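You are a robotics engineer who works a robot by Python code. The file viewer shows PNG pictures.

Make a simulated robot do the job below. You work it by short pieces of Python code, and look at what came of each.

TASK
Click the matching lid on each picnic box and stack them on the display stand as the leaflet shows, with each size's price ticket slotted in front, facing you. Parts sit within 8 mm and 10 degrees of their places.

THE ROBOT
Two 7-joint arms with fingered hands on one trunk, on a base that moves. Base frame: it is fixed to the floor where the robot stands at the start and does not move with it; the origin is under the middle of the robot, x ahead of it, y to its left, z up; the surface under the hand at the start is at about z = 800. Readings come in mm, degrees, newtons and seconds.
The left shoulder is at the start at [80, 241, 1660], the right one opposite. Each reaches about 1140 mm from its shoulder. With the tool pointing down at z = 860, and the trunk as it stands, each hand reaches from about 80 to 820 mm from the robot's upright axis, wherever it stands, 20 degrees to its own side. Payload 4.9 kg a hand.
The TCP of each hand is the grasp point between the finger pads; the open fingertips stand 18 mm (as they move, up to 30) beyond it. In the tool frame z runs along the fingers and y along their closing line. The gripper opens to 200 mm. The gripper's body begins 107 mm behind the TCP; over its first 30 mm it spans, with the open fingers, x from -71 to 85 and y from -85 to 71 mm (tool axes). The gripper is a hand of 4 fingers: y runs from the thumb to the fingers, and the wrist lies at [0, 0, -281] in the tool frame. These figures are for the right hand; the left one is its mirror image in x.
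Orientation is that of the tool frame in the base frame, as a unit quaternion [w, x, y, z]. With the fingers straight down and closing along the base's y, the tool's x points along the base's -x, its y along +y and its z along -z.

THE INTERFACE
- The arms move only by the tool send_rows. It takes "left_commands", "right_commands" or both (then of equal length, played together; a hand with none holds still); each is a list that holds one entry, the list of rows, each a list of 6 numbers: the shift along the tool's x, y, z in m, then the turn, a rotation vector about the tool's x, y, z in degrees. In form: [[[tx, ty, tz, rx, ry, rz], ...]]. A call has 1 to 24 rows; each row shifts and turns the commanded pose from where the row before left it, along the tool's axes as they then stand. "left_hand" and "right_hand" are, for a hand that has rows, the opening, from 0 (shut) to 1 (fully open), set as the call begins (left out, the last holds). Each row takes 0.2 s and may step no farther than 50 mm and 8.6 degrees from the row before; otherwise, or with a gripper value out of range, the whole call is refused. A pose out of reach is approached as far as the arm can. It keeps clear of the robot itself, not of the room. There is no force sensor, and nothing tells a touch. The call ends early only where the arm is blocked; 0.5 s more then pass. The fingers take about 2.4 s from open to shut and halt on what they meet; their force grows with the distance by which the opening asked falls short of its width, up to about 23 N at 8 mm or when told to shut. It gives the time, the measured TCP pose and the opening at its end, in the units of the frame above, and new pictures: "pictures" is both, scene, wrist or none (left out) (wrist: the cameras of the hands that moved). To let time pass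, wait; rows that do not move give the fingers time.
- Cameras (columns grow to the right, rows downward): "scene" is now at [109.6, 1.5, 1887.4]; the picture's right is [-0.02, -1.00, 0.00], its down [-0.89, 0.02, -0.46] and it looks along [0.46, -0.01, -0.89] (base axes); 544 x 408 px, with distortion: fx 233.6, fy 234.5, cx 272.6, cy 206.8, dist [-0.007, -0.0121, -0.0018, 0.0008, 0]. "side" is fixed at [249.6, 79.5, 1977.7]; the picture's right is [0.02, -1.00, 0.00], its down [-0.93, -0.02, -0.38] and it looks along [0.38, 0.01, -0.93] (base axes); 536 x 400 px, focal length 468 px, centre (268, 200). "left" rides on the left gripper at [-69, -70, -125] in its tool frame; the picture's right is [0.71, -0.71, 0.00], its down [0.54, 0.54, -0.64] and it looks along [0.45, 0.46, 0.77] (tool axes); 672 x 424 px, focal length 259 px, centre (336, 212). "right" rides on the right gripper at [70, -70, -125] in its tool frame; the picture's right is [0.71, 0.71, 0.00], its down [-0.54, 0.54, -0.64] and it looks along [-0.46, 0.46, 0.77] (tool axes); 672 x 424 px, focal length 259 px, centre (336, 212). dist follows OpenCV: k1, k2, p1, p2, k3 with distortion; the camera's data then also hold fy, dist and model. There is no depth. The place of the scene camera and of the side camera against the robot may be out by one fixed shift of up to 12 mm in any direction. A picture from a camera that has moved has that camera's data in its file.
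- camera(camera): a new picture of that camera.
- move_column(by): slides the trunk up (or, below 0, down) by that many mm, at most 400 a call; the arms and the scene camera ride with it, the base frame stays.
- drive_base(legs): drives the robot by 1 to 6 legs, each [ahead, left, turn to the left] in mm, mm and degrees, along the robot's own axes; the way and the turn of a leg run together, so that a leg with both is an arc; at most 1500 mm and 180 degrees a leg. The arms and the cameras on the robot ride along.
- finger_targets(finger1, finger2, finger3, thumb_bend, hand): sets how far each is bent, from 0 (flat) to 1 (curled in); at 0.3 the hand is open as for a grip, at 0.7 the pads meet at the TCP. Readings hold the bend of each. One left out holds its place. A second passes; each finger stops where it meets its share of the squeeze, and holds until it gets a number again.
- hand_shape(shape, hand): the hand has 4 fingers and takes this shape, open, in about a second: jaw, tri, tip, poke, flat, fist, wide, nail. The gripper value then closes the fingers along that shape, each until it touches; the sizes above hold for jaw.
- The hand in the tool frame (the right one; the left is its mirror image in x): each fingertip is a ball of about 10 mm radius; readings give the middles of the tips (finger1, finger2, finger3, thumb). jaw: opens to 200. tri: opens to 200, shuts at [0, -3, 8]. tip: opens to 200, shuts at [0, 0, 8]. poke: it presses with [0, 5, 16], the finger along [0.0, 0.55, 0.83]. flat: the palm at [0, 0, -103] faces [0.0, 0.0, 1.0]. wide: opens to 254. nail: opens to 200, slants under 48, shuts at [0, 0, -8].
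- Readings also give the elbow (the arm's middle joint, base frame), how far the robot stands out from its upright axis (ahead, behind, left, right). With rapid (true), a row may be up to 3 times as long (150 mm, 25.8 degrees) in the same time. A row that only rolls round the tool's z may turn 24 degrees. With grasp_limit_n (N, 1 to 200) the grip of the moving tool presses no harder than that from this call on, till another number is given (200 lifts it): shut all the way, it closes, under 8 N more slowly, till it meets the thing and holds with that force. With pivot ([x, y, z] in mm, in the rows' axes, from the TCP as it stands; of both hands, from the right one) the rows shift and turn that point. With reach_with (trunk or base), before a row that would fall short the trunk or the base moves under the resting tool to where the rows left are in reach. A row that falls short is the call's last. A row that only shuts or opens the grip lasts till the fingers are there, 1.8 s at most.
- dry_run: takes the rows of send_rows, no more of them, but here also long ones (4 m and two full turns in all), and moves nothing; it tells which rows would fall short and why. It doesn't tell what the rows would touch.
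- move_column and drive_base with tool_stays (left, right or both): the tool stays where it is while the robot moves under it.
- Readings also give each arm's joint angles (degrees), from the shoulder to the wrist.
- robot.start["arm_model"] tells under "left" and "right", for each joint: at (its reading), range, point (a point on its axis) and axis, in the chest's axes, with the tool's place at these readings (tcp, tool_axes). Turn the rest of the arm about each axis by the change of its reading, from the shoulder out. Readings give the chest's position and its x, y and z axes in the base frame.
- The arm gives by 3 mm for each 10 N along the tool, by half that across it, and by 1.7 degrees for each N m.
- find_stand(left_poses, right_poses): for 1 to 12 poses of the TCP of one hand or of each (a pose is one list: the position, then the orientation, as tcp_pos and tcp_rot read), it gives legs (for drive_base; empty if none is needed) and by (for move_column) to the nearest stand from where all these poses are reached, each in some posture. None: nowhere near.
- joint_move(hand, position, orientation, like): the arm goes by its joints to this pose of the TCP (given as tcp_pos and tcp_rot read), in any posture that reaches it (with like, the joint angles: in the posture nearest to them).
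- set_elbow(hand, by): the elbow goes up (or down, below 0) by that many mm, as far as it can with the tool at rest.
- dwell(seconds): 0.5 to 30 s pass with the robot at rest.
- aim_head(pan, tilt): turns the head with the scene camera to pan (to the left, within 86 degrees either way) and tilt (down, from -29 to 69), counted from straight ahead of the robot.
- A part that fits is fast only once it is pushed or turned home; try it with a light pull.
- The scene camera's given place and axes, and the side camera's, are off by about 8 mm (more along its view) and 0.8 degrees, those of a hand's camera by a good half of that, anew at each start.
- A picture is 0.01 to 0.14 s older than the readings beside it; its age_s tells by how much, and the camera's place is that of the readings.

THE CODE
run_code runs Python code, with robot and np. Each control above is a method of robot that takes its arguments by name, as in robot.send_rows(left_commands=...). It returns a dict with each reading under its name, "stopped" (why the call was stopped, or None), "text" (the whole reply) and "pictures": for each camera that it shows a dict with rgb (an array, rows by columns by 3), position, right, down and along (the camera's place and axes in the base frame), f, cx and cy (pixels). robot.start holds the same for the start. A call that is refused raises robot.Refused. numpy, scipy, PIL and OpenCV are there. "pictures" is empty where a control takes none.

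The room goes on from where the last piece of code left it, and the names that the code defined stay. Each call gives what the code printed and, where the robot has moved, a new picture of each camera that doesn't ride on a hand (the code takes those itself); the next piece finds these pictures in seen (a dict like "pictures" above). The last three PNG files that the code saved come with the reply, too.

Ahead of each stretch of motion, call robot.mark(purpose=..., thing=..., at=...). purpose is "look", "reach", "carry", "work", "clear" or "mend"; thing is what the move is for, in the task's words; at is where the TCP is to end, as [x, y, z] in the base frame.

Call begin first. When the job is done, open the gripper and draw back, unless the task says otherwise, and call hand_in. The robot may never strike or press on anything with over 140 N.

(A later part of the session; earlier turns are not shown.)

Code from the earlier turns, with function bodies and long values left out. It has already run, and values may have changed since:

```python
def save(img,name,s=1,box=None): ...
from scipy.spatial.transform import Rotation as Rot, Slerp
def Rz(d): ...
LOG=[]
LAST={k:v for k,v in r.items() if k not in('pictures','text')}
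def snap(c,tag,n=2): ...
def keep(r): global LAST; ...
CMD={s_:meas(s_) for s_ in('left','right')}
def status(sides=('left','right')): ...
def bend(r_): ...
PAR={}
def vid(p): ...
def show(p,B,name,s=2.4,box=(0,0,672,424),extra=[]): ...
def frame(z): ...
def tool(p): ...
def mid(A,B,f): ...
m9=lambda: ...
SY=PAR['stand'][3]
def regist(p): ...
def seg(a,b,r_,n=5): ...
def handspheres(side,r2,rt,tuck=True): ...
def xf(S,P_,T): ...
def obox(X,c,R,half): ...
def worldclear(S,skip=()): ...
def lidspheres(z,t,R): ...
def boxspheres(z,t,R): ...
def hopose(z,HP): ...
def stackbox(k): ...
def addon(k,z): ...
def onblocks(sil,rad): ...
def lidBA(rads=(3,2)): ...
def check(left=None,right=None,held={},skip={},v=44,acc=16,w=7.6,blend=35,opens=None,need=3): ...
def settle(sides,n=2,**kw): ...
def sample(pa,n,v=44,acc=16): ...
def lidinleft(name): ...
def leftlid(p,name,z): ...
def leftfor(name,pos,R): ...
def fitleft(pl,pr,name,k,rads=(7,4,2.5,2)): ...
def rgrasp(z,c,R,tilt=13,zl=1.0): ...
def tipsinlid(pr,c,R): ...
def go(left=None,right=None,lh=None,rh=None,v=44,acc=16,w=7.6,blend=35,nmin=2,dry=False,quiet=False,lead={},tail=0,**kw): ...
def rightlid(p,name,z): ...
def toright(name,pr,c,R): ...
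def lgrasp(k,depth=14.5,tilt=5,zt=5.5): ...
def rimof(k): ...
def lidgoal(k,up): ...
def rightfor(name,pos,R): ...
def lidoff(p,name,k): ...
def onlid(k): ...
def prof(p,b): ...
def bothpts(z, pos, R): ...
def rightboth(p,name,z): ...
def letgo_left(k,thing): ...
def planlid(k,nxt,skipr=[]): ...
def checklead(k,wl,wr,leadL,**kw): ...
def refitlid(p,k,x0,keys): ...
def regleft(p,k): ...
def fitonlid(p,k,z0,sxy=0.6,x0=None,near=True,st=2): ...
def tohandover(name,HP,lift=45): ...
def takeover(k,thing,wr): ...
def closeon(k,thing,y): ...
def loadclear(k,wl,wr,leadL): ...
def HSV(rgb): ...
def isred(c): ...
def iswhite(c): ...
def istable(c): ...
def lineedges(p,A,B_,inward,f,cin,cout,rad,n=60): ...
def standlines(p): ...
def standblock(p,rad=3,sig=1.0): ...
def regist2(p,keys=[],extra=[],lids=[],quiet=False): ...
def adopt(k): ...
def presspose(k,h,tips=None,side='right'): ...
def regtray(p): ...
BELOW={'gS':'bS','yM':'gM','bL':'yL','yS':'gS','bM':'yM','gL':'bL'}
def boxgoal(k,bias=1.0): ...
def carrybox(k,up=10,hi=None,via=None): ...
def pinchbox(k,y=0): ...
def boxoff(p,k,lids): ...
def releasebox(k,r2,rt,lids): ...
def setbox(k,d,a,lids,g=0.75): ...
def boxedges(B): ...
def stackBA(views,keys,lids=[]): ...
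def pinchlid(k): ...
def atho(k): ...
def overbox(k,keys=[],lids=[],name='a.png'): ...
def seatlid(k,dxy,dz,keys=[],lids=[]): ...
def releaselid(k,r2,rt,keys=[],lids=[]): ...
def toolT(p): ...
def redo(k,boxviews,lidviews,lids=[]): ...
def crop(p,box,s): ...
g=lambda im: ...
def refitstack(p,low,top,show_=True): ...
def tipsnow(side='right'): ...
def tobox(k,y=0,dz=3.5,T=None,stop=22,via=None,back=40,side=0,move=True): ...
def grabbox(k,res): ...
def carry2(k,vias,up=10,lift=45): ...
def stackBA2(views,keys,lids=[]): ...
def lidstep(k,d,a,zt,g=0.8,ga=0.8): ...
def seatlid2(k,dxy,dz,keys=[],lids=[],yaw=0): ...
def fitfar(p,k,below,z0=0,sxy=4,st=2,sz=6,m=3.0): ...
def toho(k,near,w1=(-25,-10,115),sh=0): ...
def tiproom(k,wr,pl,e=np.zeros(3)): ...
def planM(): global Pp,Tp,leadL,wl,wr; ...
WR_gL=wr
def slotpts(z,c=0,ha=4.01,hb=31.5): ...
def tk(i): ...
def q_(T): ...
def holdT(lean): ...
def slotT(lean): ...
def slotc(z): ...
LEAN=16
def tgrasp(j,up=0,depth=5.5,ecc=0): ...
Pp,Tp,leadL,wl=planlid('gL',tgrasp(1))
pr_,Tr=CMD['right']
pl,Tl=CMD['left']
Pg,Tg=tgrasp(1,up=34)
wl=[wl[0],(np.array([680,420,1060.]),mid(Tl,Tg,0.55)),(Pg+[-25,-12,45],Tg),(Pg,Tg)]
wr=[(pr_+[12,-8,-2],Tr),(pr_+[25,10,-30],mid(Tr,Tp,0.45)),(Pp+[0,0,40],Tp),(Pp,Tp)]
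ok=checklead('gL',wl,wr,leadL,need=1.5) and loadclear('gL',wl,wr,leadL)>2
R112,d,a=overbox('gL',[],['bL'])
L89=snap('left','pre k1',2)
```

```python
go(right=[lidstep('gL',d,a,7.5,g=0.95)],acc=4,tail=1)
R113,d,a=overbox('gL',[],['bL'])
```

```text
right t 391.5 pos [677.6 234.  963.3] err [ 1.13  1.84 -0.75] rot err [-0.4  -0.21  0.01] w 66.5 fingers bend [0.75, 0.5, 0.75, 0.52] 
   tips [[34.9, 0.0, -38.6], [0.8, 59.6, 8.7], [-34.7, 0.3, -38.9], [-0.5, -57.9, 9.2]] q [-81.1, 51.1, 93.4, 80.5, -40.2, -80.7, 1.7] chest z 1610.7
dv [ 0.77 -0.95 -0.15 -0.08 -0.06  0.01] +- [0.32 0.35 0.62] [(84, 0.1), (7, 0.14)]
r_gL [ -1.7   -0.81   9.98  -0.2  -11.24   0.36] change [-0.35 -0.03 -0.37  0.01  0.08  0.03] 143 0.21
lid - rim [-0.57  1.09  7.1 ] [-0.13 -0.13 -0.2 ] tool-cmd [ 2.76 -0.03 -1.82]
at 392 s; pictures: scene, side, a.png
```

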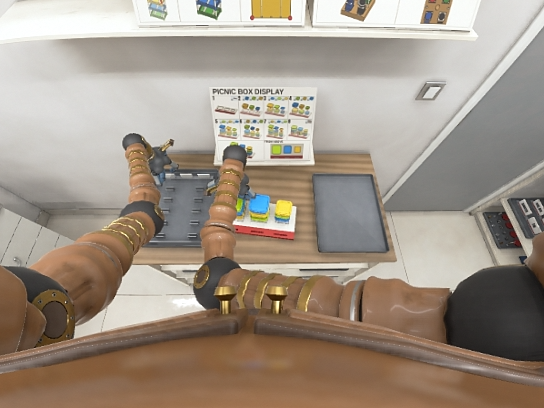

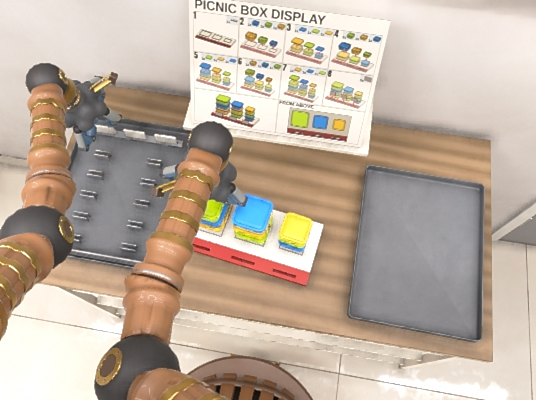

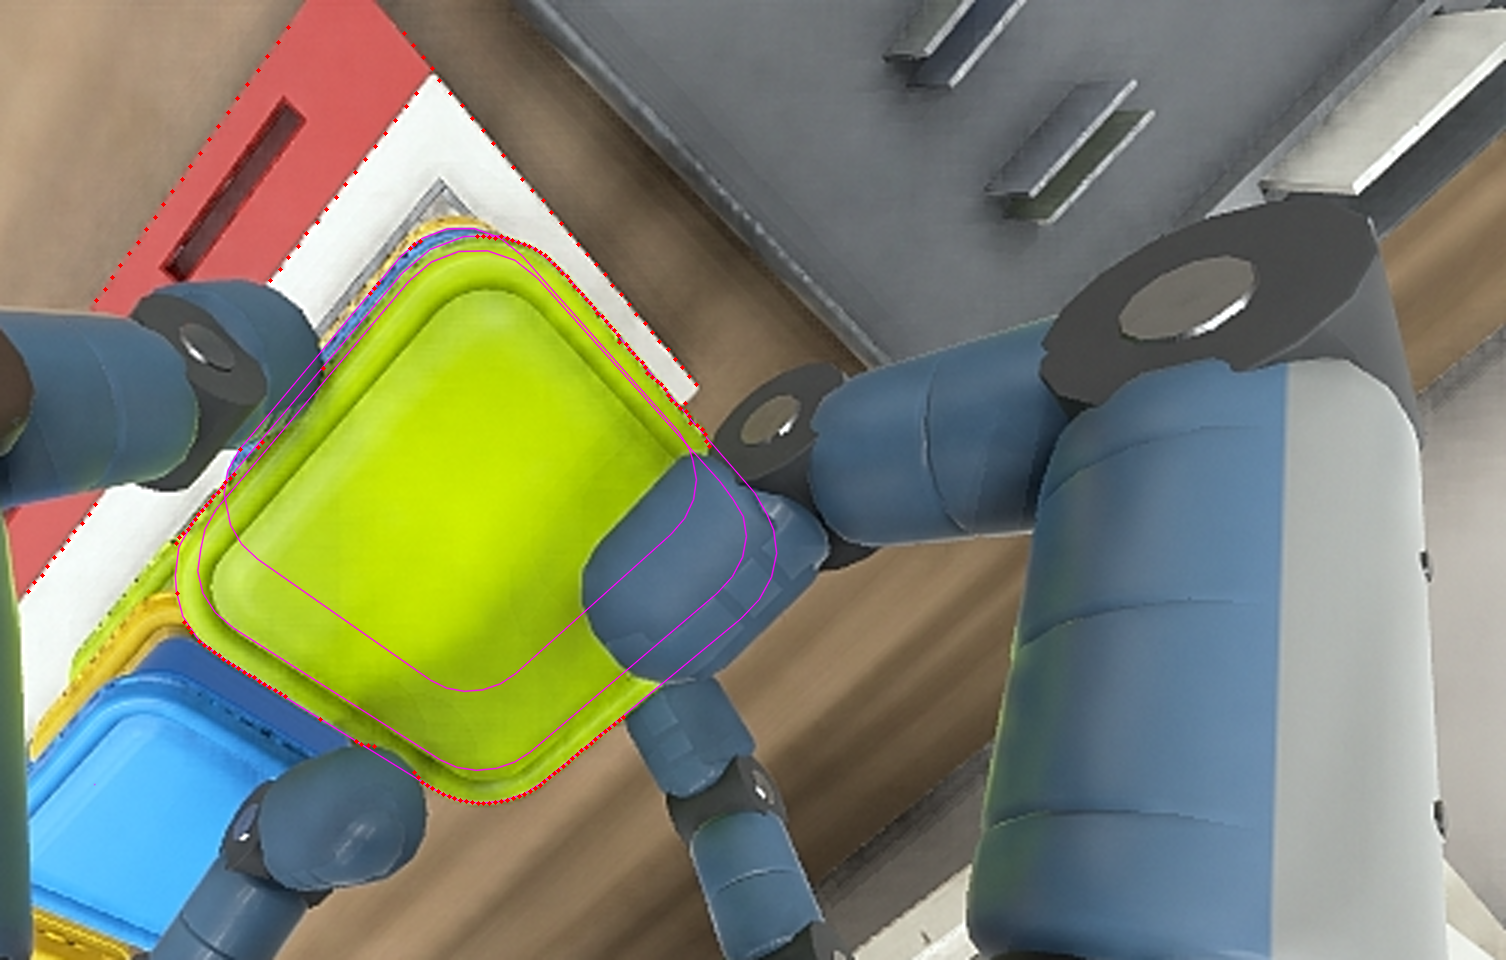

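```python
robot.mark(purpose='carry',thing='green large lid',at=(CMD['right'][0]-[0,0,7]).round().tolist())
ok=seatlid2('gL',(-0.5,-0.4),-7.2,[],['bM'],yaw=0.15); print(ok,PAR['ol_gL'][:2]-frame('L')[:2])
```

```text
right t 392.6 pos [676.1 234.  957.5] err [0.13 2.24 0.65] rot err [-0.45 -0.57  0.15] w 66.5 fingers bend [0.75, 0.5, 0.75, 0.52] 
   tips [[34.9, 0.0, -38.6], [2.0, 59.0, 8.8], [-34.7, 0.3, -38.9], [-0.5, -57.9, 9.2]] q [-81.1, 50.5, 93.4, 79.9, -39.8, -80.0, 1.5] chest z 1610.7
dv [ 0.37 -0.45  0.93 -0.06 -0.05  0.  ] +- [0.29 0.34 0.24] [(81, 0.09), (45, 0.05)]
lid on box gL [-1.48  1.14  4.24  0.48 -0.02 -1.37] +- [0.11 0.08 0.4  0.14 0.66 0.34] 164 0.2
lid in right [-1.79 -0.25  9.35] [  0.29 -11.1    0.8 ] tips in lid [array([-4.41, 59.19,  1.65]), array([ -0.46, -57.66,   0.03])]
False [-4.03  0.12]
at 393 s; pictures: scene, side, a.png
```

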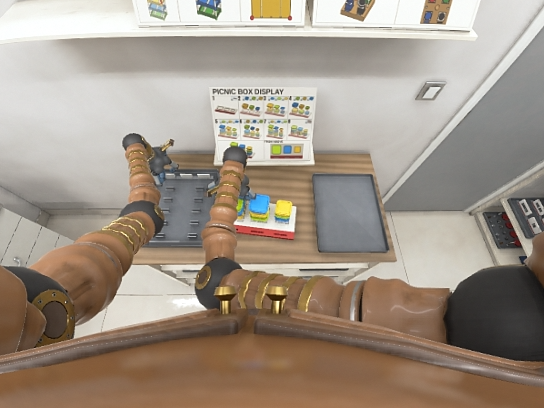

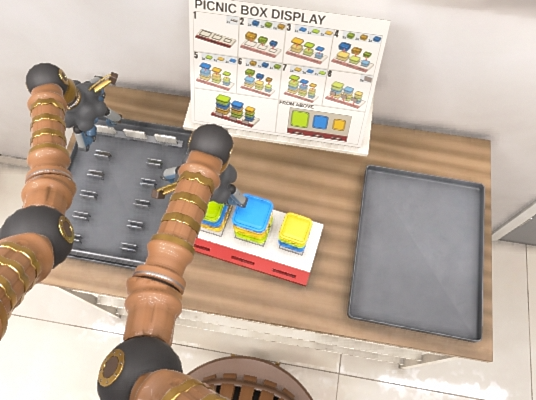

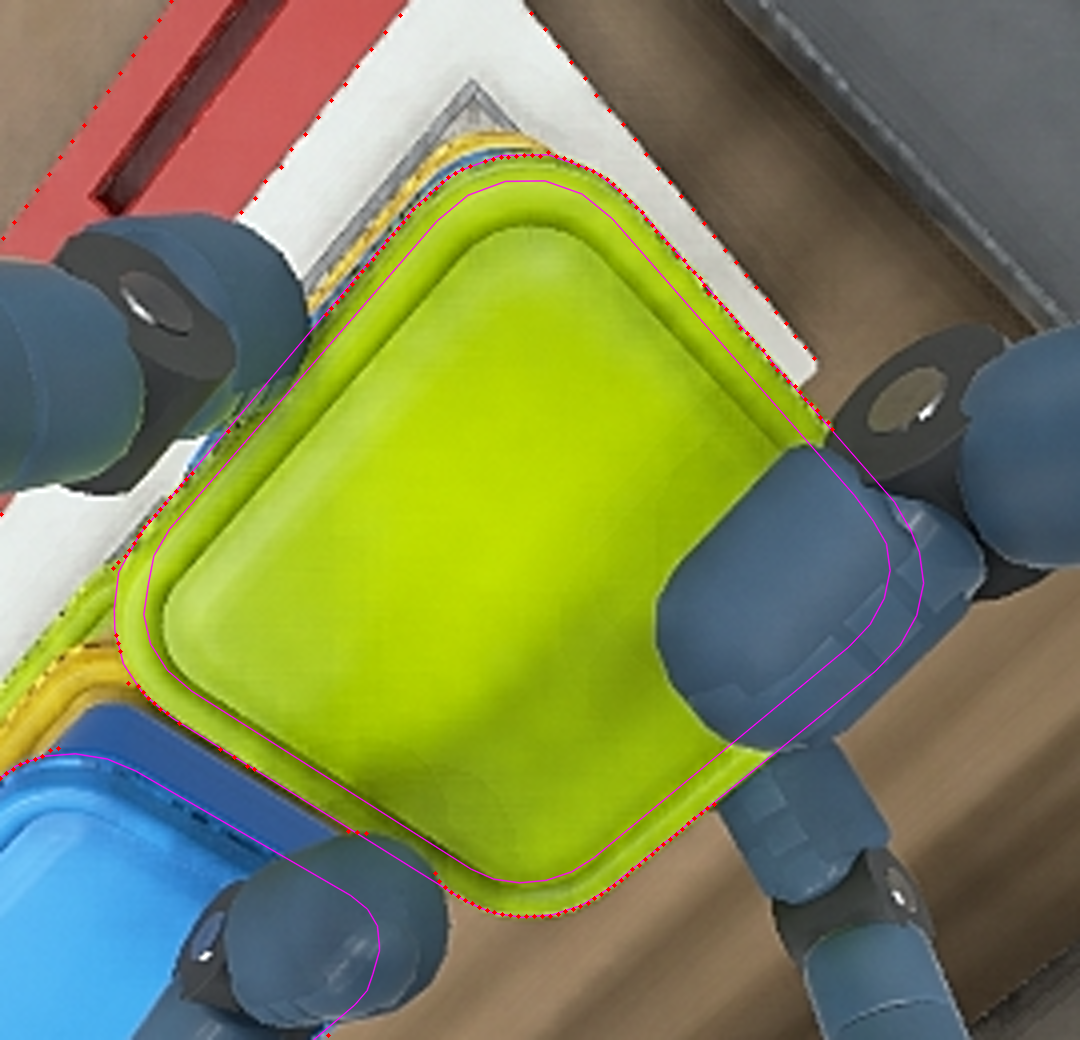

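```python
p=LOG[-1]; PAR[vid(p)][:]=0; B=regist2(p,[]); b=fitonlid(p,'gL',3,sxy=3,near=False)
p0,T0=CMD['right']
robot.mark(purpose='mend',thing='green large lid',at=(p0+[1.5,-0.9,-1]).round().tolist())
go(right=[(p0+[1.5,-0.9,2.0],Rz(-0.3)@T0)],nmin=1,quiet=True)
ok=seatlid('gL',(0,0),-3.0,[],[]); print(ok,PAR['ol_gL'][:2]-frame('L')[:2])
```

```text
dv [ 0.45 -0.39 -0.21 -0.03 -0.04  0.01] +- [0.35 0.35 0.67] [(81, 0.09)]
lid on box gL [-1.41  1.27  3.08  0.49  0.02 -1.29] +- [0.1  0.08 0.39 0.14 0.65 0.33] 167 0.21
right t 394.0 pos [677.8 233.1 954.2] err [ 0.33  2.24 -1.65] rot err [-0.35  0.12  0.03] w 66.5 fingers bend [0.75, 0.5, 0.75, 0.52] 
   tips [[34.9, 0.0, -38.6], [0.7, 60.1, 8.7], [-34.7, 0.3, -38.9], [-0.5, -57.9, 9.2]] q [-80.4, 51.1, 93.9, 79.1, -40.6, -79.7, 1.7] chest z 1610.4
dv [ 0.82 -0.2  -0.31 -0.02 -0.07  0.03] +- [0.35 0.35 0.65] [(83, 0.09)]
lid on box gL [-0.29  0.35  0.2  -0.17 -0.13  0.02] +- [0.14 0.12 0.39 0.23 0.68 0.32] 150 0.18
lid in right [-2.57 -0.65  8.23] [ -0.22 -11.13   0.28] tips in lid [array([-3.61, 60.73, -0.03]), array([ -1.92, -57.26,  -0.36])]
True [-2.83 -0.67]
at 394 s; pictures: scene, side, a.png
```

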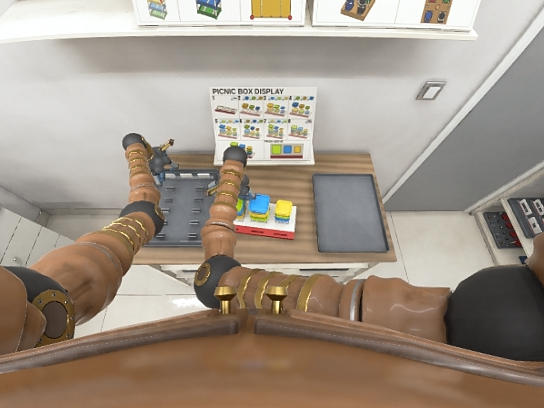

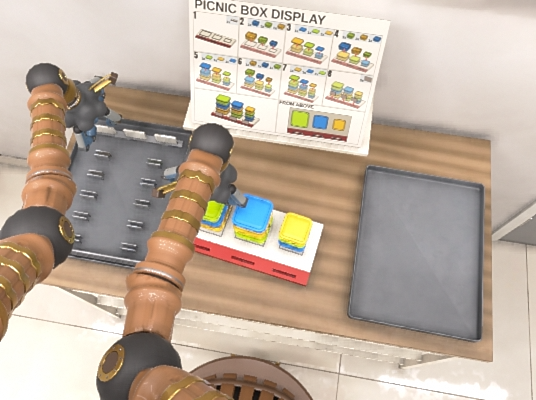

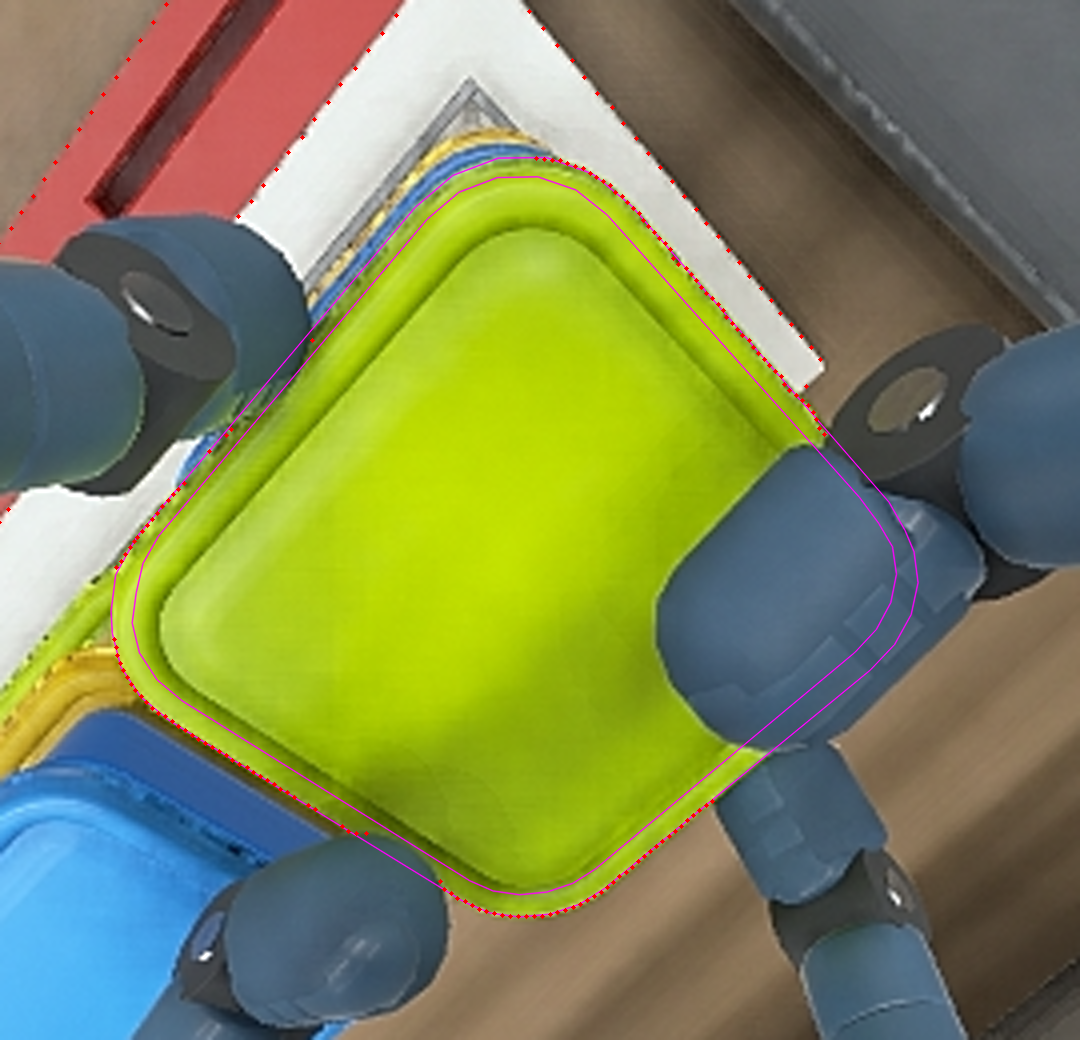

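```python
p0,T0=CMD['right']; robot.mark(purpose='carry',thing='green large lid',at=(p0+[4,-0.5,0]).round().tolist())
go(right=[(p0+[4.0,-0.5,0.3],T0)],nmin=2)
ok=releaselid('gL',66,65,[],[]); print(ok)
if ok:
    c,yaw=rimof('gL'); p0,T0=CMD['right']; tp=[(0,32,8.5),(0,-31,7)]; Pm,Tm=presspose('gL',-8,tp); off=np.array([-2.0,-0.5,0])
    robot.mark(purpose='work',thing='green large lid (press home)',at=(c+[0,0,12]).round().tolist())
    go(right=[(p0+[0,0,16],T0),(c+[-2,-0.5,46],Tm)],v=16,acc=9,blend=6)
    keep(robot.finger_targets(finger2=bend(31),thumb_bend=bend(33),hand='right')); status(['right'])
    go(right=[(Pm+off,Tm)],v=7,acc=4,tail=1)
    R114=snap('right','over lid gL',1); refitstack(R114,['bL'],'gL'); _=tipsinlid(R114,rimof('gL')[0],Rz(SY-90)); e=tool(R114)[0]-CMD['right'][0]; print('tool-cmd',e)
```

```text
right t 394.7 pos [682.5 232.4 954.3] err [ 1.03  2.04 -1.85] rot err [-0.42  0.21  0.04] w 66.5 fingers bend [0.75, 0.5, 0.75, 0.52] 
   tips [[34.9, 0.0, -38.6], [0.7, 60.1, 8.7], [-34.7, 0.3, -38.9], [-0.5, -57.9, 9.2]] q [-79.8, 51.3, 93.6, 78.6, -40.8, -79.7, 1.8] chest z 1610.3
right t 395.9 pos [682.5 232.5 954.1] err [ 1.03  2.14 -2.05] rot err [-0.28  0.02  0.09] w 72.4 fingers bend [0.75, 0.47, 0.75, 0.48] 
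   tips [[34.9, 0.0, -38.6], [-0.3, 67.7, 7.6], [-34.7, 0.3, -38.9], [0.0, -65.0, 7.8]] q [-79.9, 51.2, 93.6, 78.6, -40.7, -79.6, 1.8] chest z 1610.3
dv [ 1.38 -0.39 -0.35 -0.03 -0.12 -0.01] +- [0.35 0.35 0.65] [(82, 0.12)]
lid on box gL [ 1.59  0.54  0.68 -0.01  0.4  -0.17] +- [0.16 0.08 0.32 0.19 0.53 0.3 ] 155 0.19
lid in right [-2.43 -3.09  8.24] [ -0.15 -11.08   0.29] tips in lid [array([-2.34, 70.78,  0.89]), array([ -1.98, -61.92,   1.03])]
gL off its frame by [-0.96 -0.48 88.14  0.06]
True
right t 397.2 pos [679.3 233.3 989.8] err [ 0.62  1.73 -1.21] rot err [-0.37  0.03  0.23] w 71.9 fingers bend [0.75, 0.47, 0.75, 0.48] 
   tips [[34.9, 0.0, -38.6], [-0.3, 67.7, 7.6], [-34.7, 0.3, -38.9], [0.0, -65.0, 7.8]] q [-81.1, 52.3, 87.1, 77.2, -53.1, -82.8, 10.2] chest z 1609.6
right t 398.4 pos [679.  233.4 989.5] err [ 0.32  1.83 -1.51] rot err [-0.28  0.09  0.23] w 52.3 fingers bend [0.75, 0.57, 0.75, 0.6] 
   tips [[34.9, 0.0, -38.6], [-0.3, 42.2, 10.4], [-34.7, 0.3, -38.9], [-0.2, -35.2, 7.4]] q [-81.1, 52.3, 87.2, 77.1, -53.1, -82.8, 10.2] chest z 1609.6
right t 399.5 pos [676.4 233.  972.6] err [-1.63  1.23 -2.14] rot err [-0.46 -0.04  0.23] w 49.6 fingers bend [0.75, 0.61, 0.75, 0.61] 
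   tips [[34.9, 0.0, -38.6], [-0.5, 33.5, 7.9], [-34.7, 0.3, -38.9], [0.0, -30.7, 5.5]] q [-80.9, 51.9, 88.3, 75.4, -53.0, -80.8, 10.8] chest z 1609.7
dv [ 0.44 -0.13 -0.49 -0.   -0.04  0.04] +- [0.38 0.58 0.6 ] [(63, 0.2)]
bL moved [0.31 0.61 0.01] +- [0.09 0.08 0.19] 105
bL off its frame by [-0.32 -1.46 43.99 -0.07]
lid on box gL [ 0.31  0.23  0.62 -0.19  0.34 -0.01] +- [0.18 0.21 0.88 0.2  0.91 0.38] 148 0.01
gL off its frame by [-0.65 -0.25 88.14 -0.13]
lid in right [-0.43  2.45 26.74] [1.42 0.32 0.31] tips in lid [array([-0.21, 30.57, 19.6 ]), array([ -0.37, -33.67,  20.41])]
tool-cmd [ 0.15  1.99 -3.07]
at 400 s; pictures: scene, side, a.png
```

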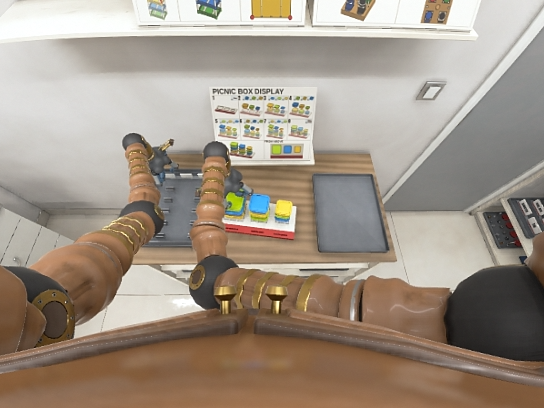

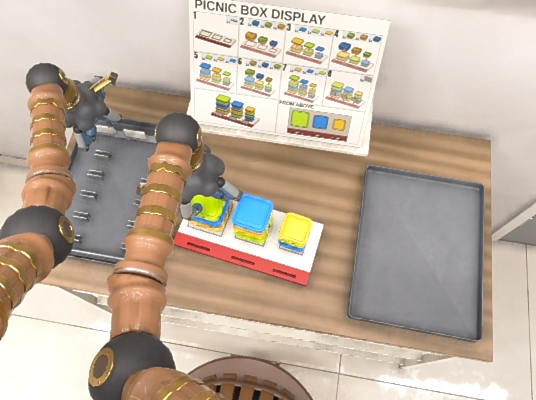

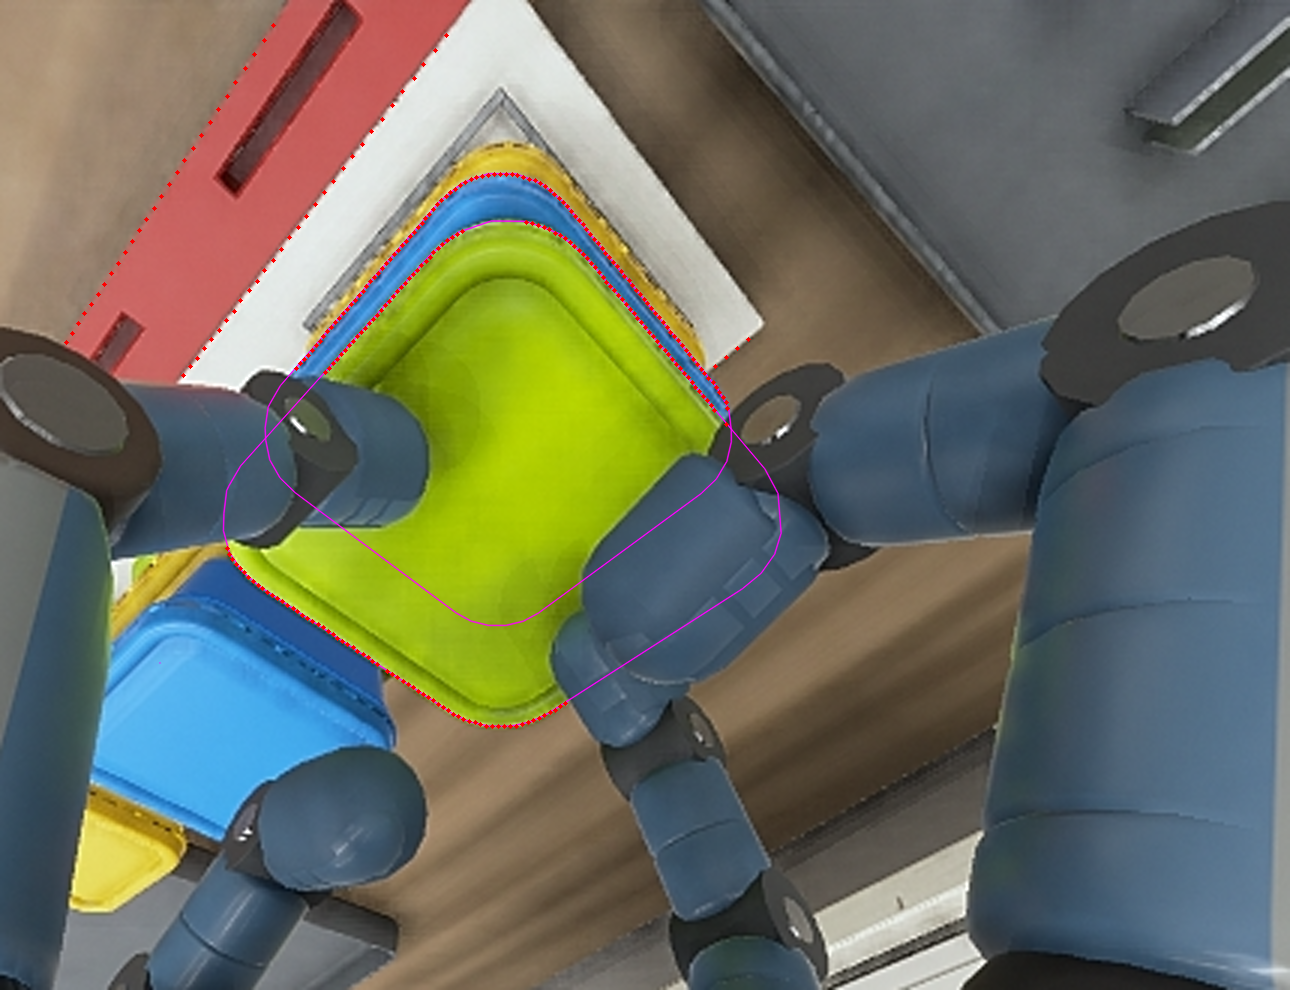

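```python
def errnow(side='right'): return np.array(LAST[side+'_tcp_pos'])-CMD[side][0]
def press(k,e,h=12.0):
    e0=errnow(); off=-e*[0.8,0.8,0]
    Pa,Ta=presspose(k,0); Pb,Tb=presspose(k,h)
    go(right=[(Pa+off+[0,0,2],Ta),(Pb+off,Tb)],v=8,acc=5,blend=2,tail=1)
    df=errnow()-e0; print('deflection',df,'about',round(df[2]/0.3),'N'); return df
def unload(df,extra=(0,0)):
    p0,T0=CMD['right']; s=np.r_[df[:2]*0.7+extra,0]
    return [(p0+s*0.45+[0,0,4],T0),(p0+s*0.95+[0,0,9],T0),(p0+s+[0,0,17],T0),(p0+s+[0,0,28],T0)],p0+s,T0
df=press('gL',e)
R115=snap('right','pressing gL',1); B=regist2(R115,[]); b=fitonlid(R115,'gL',0,sxy=2,near=False); show(R115,B+[b],'a.png',2)
```

```text
right t 401.0 pos [680.7 234.7 958.5] err [1.41 3.5  4.85] rot err [-0.65 -0.47 -0.  ] w 42.4 fingers bend [0.75, 0.66, 0.75, 0.58] 
   tips [[34.9, 0.0, -38.6], [1.8, 24.6, 2.5], [-34.7, 0.3, -38.9], [0.4, -28.1, -3.0]] q [-80.5, 50.9, 88.0, 73.5, -52.6, -78.4, 12.5] chest z 1611.6
deflection [3.04 2.27 6.99] about 23 N
dv [ 0.69 -0.21 -0.34 -0.01 -0.06  0.02] +- [0.37 0.58 0.58] [(58, 0.07)]
lid on box gL [ 1.12 -0.04 -0.52  0.2   0.94  0.61] +- [0.29 0.22 0.74 0.3  0.78 0.37] 121 0.01
at 402 s; pictures: scene, side, a.png
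```

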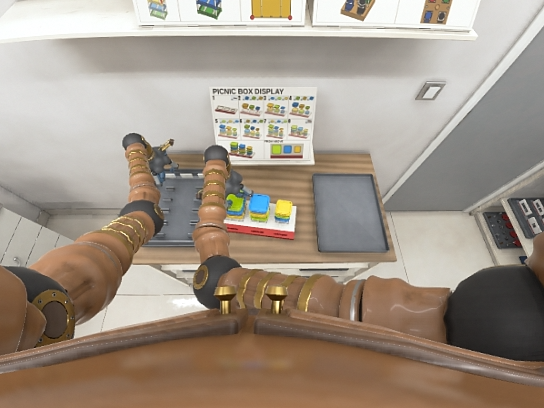

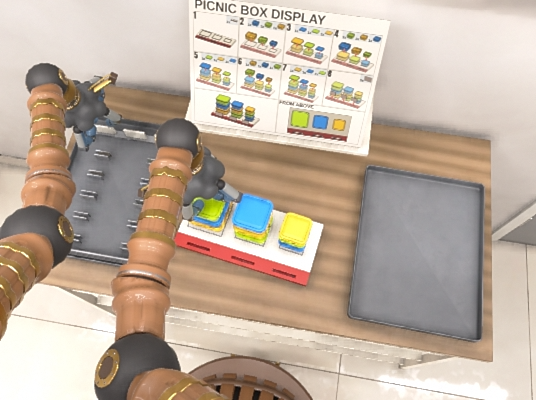

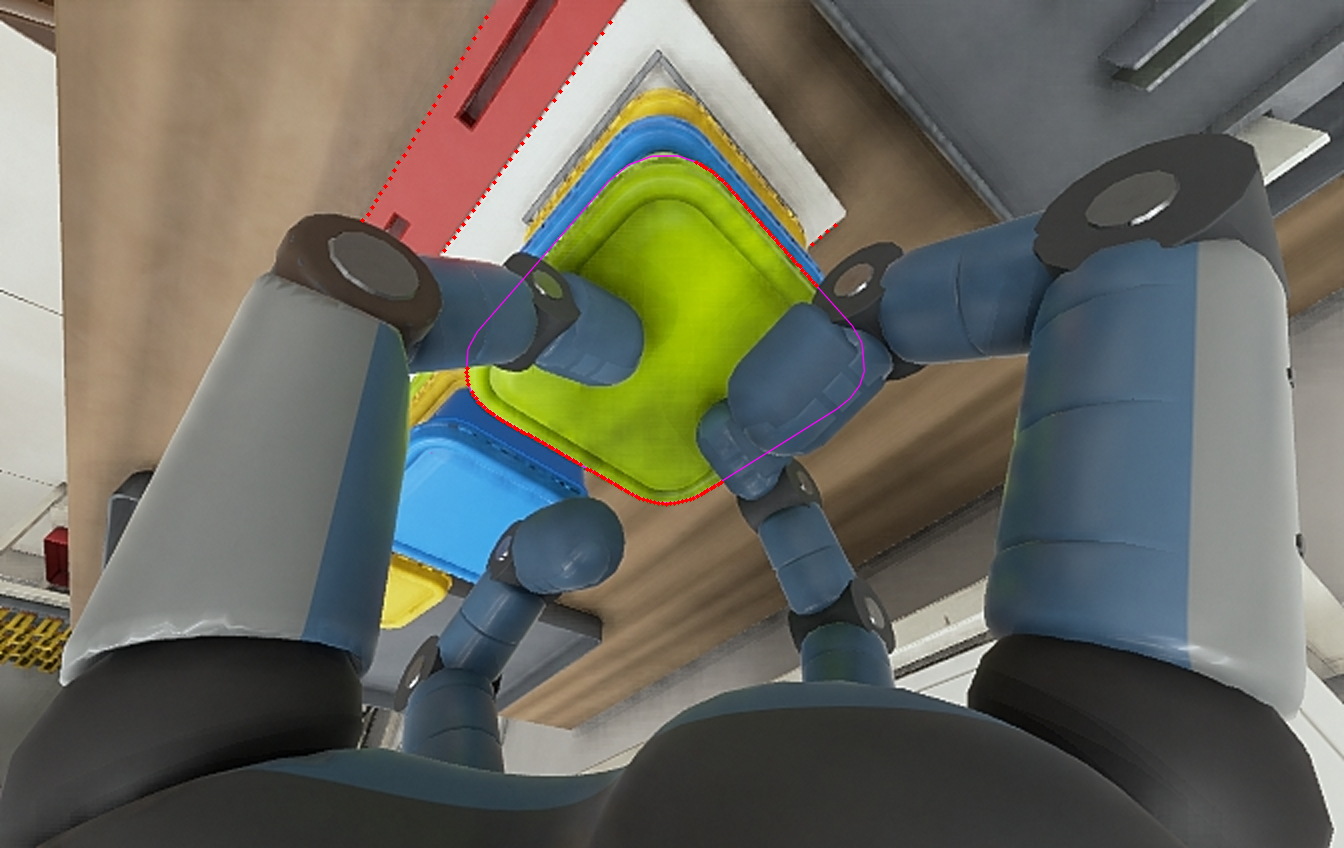

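```python
def toabove(k,df,thing,extra=(0,0),rise=40):
    ld,p1,T0=unload(df,extra); c,yaw=rimof(k); tp=[(0,32,8),(0,-26,2)]
    Pm,Tm=presspose(k,-9,tp); off=np.array([-1.5,-0.8,0])
    wr=[(p1+[0,0,rise],T0),(Pm+off+[0,0,20],Tm),(Pm+off,Tm)]
    robot.mark(purpose='work',thing=thing,at=(c+[0,0,12]).round().tolist())
    go(right=wr,blend=8,acc=12,lead={'right':ld},tail=1)
    p=snap('right','over lid '+k,1); refitstack(p,[BELOW[k]],k); _=tipsinlid(p,rimof(k)[0],Rz(SY-90)); e=tool(p)[0]-CMD['right'][0]; print('tool-cmd',e); return p,e
R116,e=toabove('bM',df,'blue middle lid (press home)'); b=fitonlid(R116,'gL',0,sxy=3)
```

```text
right t 404.7 pos [640.7 118.5 960.9] err [ 0.61  1.21 -0.21] rot err [-0.08  0.01  0.18] w 43.3 fingers bend [0.75, 0.61, 0.75, 0.61] 
   tips [[34.9, 0.0, -38.6], [0.8, 31.4, 8.3], [-34.7, 0.3, -38.9], [0.8, -25.8, 0.3]] q [-88.5, 44.3, 95.9, 92.8, -43.9, -81.8, -0.2] chest z 1611.0
dv [ 1.25 -0.57  0.09 -0.05 -0.1   0.04] +- [0.36 0.55 0.54] [(60, 0.19)]
yM moved [-0.11  0.66 -0.13] +- [0.37 0.31 0.61] 17
yM off its frame by [-1.4   1.28 40.03  0.04]
lid on box bM [-0.51  0.84  1.35  0.11  0.   -0.1 ] +- [0.45 0.35 0.97 0.36 1.07 0.65] 98 0.02
bM off its frame by [-1.57  1.1  80.21 -0.22]
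lid in right [ 0.31 -1.   26.4 ] [6.02 0.11 0.02] tips in lid [array([-0.54, 30.32, 21.4 ]), array([ -0.53, -27.4 ,  23.35])]
tool-cmd [ 2.55  0.86 -1.3 ]
lid on box gL [ 0.9   0.46  1.77  4.85  0.84 -0.68] +- [1.32 0.46 2.64 0.71 1.86 1.64] 31 0.58
at 405 s; pictures: scene, side, a.png
```

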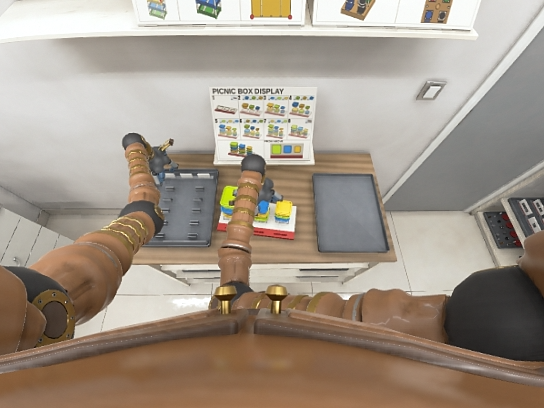

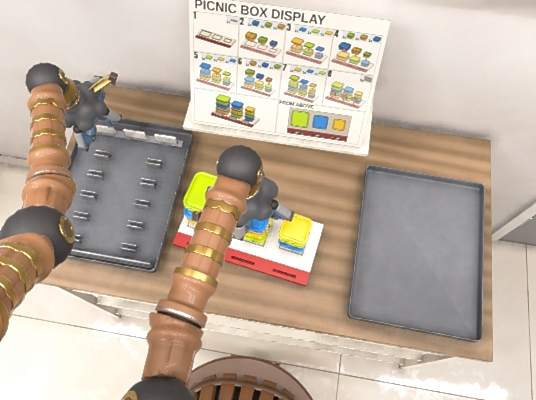

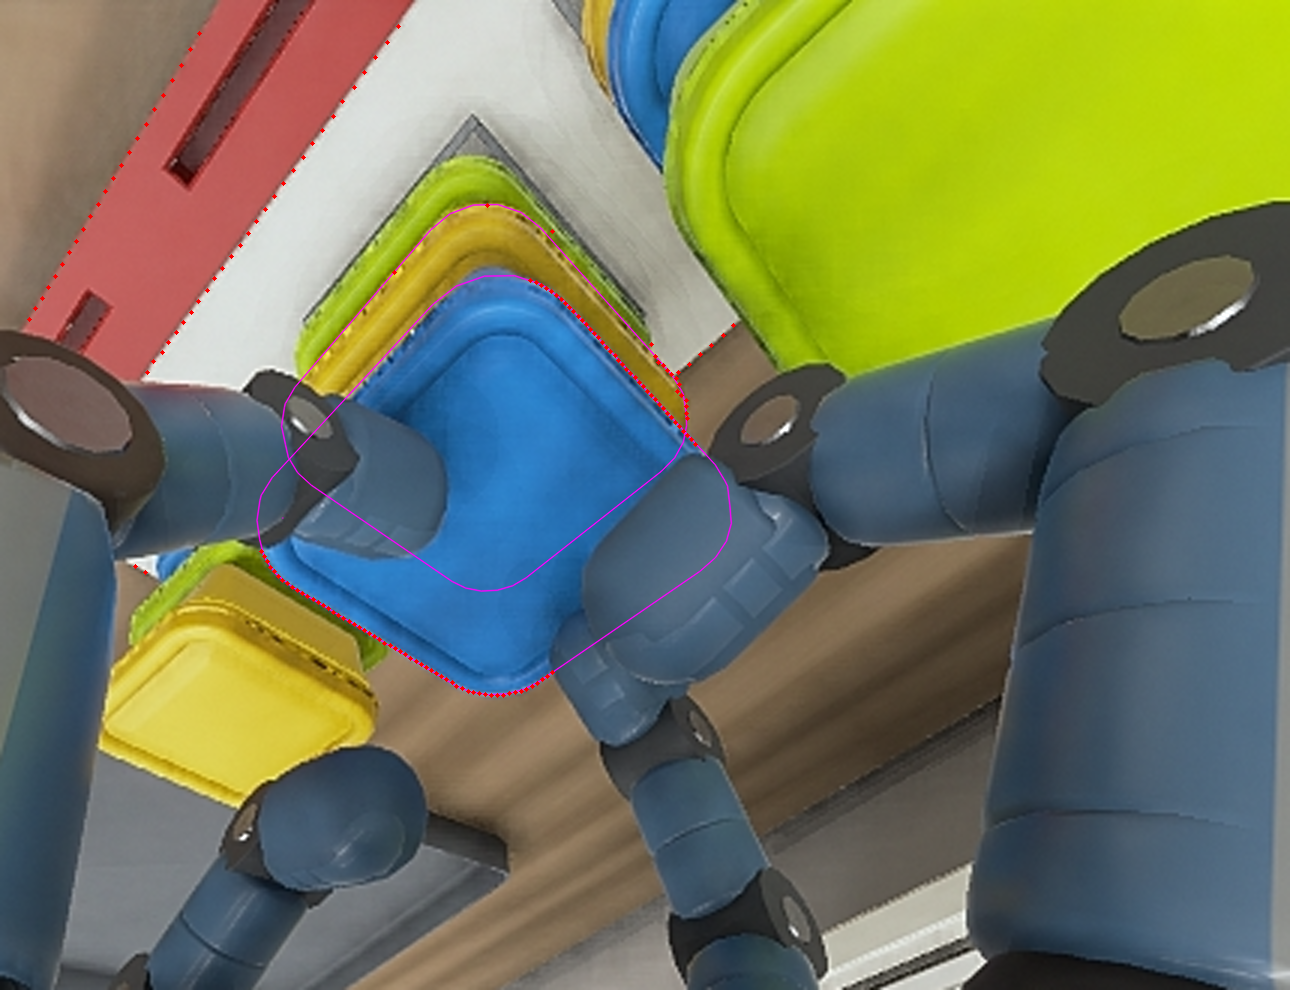

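```python
print(e)
status()
```

```text
[ 2.55  0.86 -1.3 ]
left t 404.7 pos [935.5 542.4 882.3] err [ 1.58 -5.17  3.  ] rot err [ 0.15 -0.06 -0.53] w 45.9 fingers bend [0.75, 0.66, 0.75, 0.63] 
   tips [[-34.7, -0.3, -37.7], [-0.6, 19.9, 8.6], [34.2, -0.2, -39.1], [-0.1, -23.9, 6.4]] q [17.5, 34.0, 11.3, 47.3, 1.1, -66.1, 61.5] chest z 1611.0
right t 404.7 pos [640.7 118.5 960.9] err [ 0.61  1.21 -0.21] rot err [-0.08  0.01  0.18] w 43.3 fingers bend [0.75, 0.61, 0.75, 0.61] 
   tips [[34.9, 0.0, -38.6], [0.8, 31.4, 8.3], [-34.7, 0.3, -38.9], [0.8, -25.8, 0.3]] q [-88.5, 44.3, 95.9, 92.8, -43.9, -81.8, -0.2] chest z 1611.0
at 405 s; pictures: none, as the robot has not moved
```

```python
import linecache
ks=sorted([k for k in linecache.cache if k.startswith('code')],key=lambda s:int(s[4:]) if s[4:].isdigit() else -1)
print(ks[-5:])
ps=snap('side','state',1); pc=snap('scene','state',1); pr=snap('right','state',1)
save(ps['rgb'],'a.png',2); save(pc['rgb'],'b.png',2); save(pr['rgb'],'c.png',1.6)
```

```text
['code217', 'code218', 'code219', 'code220', 'code221']
at 405 s; pictures: a.png, b.png, c.png
```

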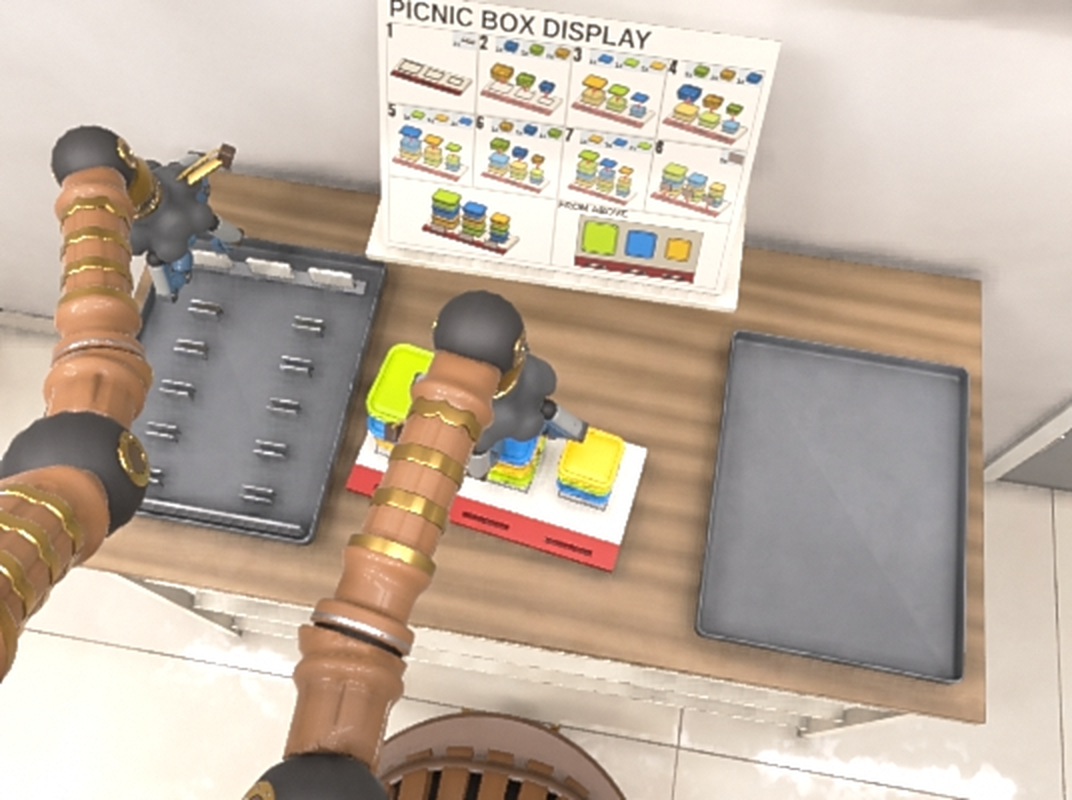

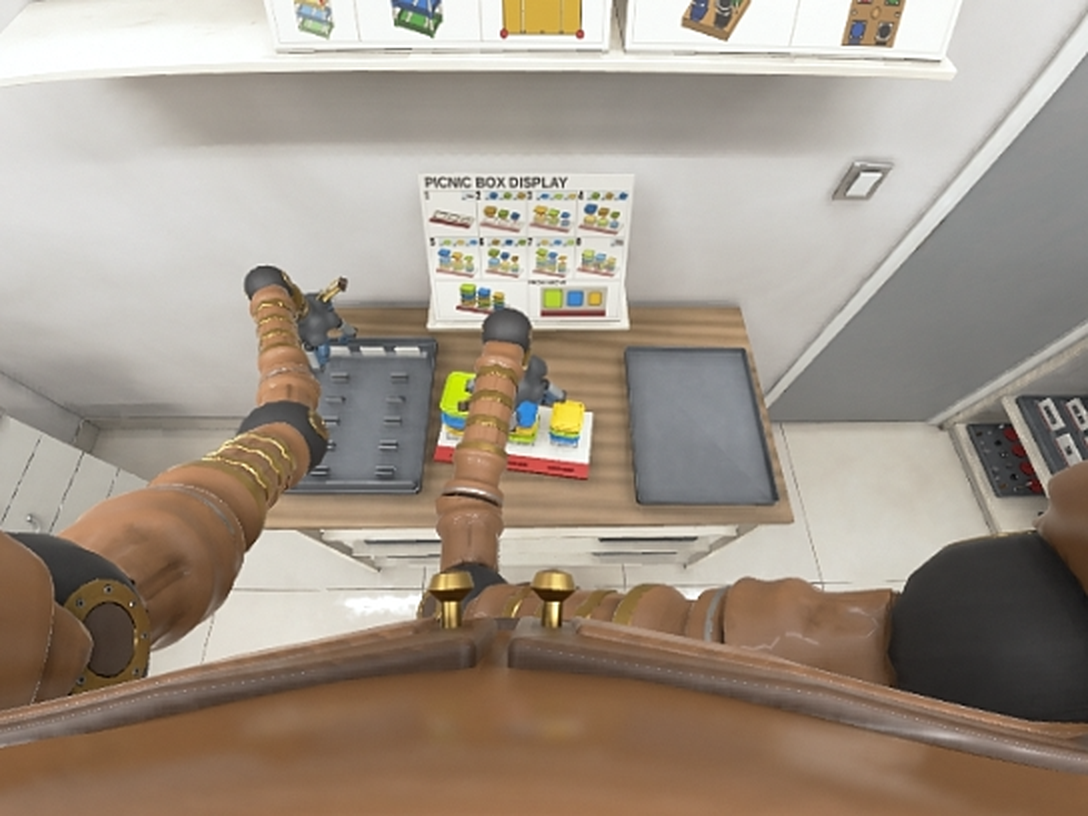

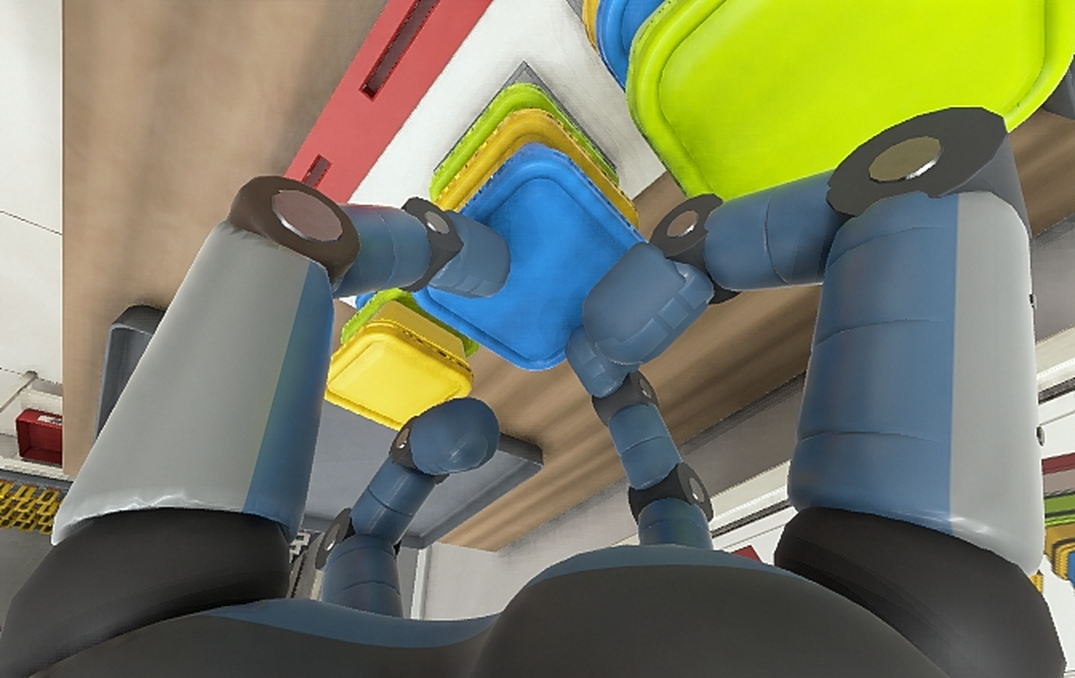

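```python
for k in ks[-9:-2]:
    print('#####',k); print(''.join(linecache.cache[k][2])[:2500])
print(rimof('bM'),rimof('yS'),rimof('gL'))
```

```text
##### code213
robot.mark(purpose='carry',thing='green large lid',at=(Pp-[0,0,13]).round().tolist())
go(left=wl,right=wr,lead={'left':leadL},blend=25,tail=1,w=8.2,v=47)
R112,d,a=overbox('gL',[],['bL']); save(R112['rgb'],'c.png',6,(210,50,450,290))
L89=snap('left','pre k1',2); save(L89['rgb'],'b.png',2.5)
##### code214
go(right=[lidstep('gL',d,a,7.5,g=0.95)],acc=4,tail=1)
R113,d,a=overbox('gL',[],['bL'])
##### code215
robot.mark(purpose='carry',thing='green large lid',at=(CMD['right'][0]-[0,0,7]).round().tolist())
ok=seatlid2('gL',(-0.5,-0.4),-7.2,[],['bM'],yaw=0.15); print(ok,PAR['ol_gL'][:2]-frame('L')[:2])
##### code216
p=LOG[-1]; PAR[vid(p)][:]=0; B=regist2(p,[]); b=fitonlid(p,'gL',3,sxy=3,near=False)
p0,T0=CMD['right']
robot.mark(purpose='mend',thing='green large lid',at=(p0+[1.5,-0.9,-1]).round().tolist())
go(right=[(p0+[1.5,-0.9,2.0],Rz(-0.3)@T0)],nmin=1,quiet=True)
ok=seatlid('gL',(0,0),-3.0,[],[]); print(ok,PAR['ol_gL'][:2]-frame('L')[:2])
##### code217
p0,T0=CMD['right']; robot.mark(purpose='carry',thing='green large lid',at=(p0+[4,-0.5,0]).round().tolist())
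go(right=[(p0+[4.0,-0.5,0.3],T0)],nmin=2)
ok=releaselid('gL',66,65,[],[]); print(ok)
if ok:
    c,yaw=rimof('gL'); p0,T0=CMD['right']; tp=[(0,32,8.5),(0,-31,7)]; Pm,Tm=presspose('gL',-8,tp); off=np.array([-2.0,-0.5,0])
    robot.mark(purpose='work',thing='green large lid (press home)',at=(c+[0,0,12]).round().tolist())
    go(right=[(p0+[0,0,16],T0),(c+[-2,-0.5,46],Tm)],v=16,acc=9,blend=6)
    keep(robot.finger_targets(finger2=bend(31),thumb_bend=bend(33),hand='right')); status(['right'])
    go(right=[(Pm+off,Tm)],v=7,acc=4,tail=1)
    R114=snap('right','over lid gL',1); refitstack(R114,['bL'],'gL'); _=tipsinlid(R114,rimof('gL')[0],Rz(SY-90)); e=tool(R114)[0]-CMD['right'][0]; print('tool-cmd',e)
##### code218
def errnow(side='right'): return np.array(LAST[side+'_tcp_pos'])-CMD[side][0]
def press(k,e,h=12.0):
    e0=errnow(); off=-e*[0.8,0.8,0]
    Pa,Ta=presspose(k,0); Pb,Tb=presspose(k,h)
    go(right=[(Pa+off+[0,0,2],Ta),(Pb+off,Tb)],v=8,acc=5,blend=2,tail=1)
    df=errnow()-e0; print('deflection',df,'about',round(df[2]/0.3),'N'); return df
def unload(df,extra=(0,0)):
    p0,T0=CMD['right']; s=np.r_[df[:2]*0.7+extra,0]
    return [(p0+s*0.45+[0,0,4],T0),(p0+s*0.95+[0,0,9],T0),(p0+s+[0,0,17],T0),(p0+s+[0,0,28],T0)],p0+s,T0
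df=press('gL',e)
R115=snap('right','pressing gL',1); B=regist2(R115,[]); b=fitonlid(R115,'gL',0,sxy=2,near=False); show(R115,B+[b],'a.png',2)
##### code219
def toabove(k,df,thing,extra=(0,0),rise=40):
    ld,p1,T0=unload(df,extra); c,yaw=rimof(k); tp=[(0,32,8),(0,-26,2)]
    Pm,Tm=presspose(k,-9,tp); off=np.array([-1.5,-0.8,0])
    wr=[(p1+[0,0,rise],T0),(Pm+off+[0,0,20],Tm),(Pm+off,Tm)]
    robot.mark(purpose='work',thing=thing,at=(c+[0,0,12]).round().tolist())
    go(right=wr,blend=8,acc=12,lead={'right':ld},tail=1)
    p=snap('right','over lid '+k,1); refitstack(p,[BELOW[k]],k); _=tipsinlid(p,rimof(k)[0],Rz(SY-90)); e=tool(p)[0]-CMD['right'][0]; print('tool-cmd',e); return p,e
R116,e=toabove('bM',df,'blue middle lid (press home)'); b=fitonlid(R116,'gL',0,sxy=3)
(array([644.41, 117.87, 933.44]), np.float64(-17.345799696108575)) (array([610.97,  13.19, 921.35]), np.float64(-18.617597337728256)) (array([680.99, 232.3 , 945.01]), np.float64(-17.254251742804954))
at 405 s; pictures: none, as the robot has not moved
```

```python
robot.mark(purpose='work',thing='blue middle lid (press home)',at=(rimof('bM')[0]+[0,0,10]).round().tolist())
df=press('bM',e,h=13.5)
R117=snap('right','pressing bM',1); B=regist2(R117,[]); b=fitonlid(R117,'bM',0,sxy=2,near=False); show(R117,B+[b],'a.png',2)
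```

```text
right t 406.2 pos [640.5 121.8 944.7] err [1.34 3.61 6.89] rot err [-0.5 -0.9  0.2] w 39.0 fingers bend [0.75, 0.66, 0.75, 0.61] 
   tips [[34.9, 0.0, -38.6], [-0.1, 23.9, 2.7], [-34.7, 0.3, -38.9], [-0.2, -22.7, -2.7]] q [-90.7, 43.3, 97.5, 91.9, -43.3, -77.3, 1.5] chest z 1610.0
deflection [0.73 2.4  7.09] about 24 N
dv [ 0.83 -0.26 -0.18 -0.01 -0.06  0.03] +- [0.36 0.58 0.56] [(55, 0.08)]
lid on box bM [ 0.97  0.05 -1.62  0.18  0.61  0.76] +- [0.29 0.33 0.84 0.46 0.92 0.45] 94 0.21
at 407 s; pictures: scene, side, a.png
```

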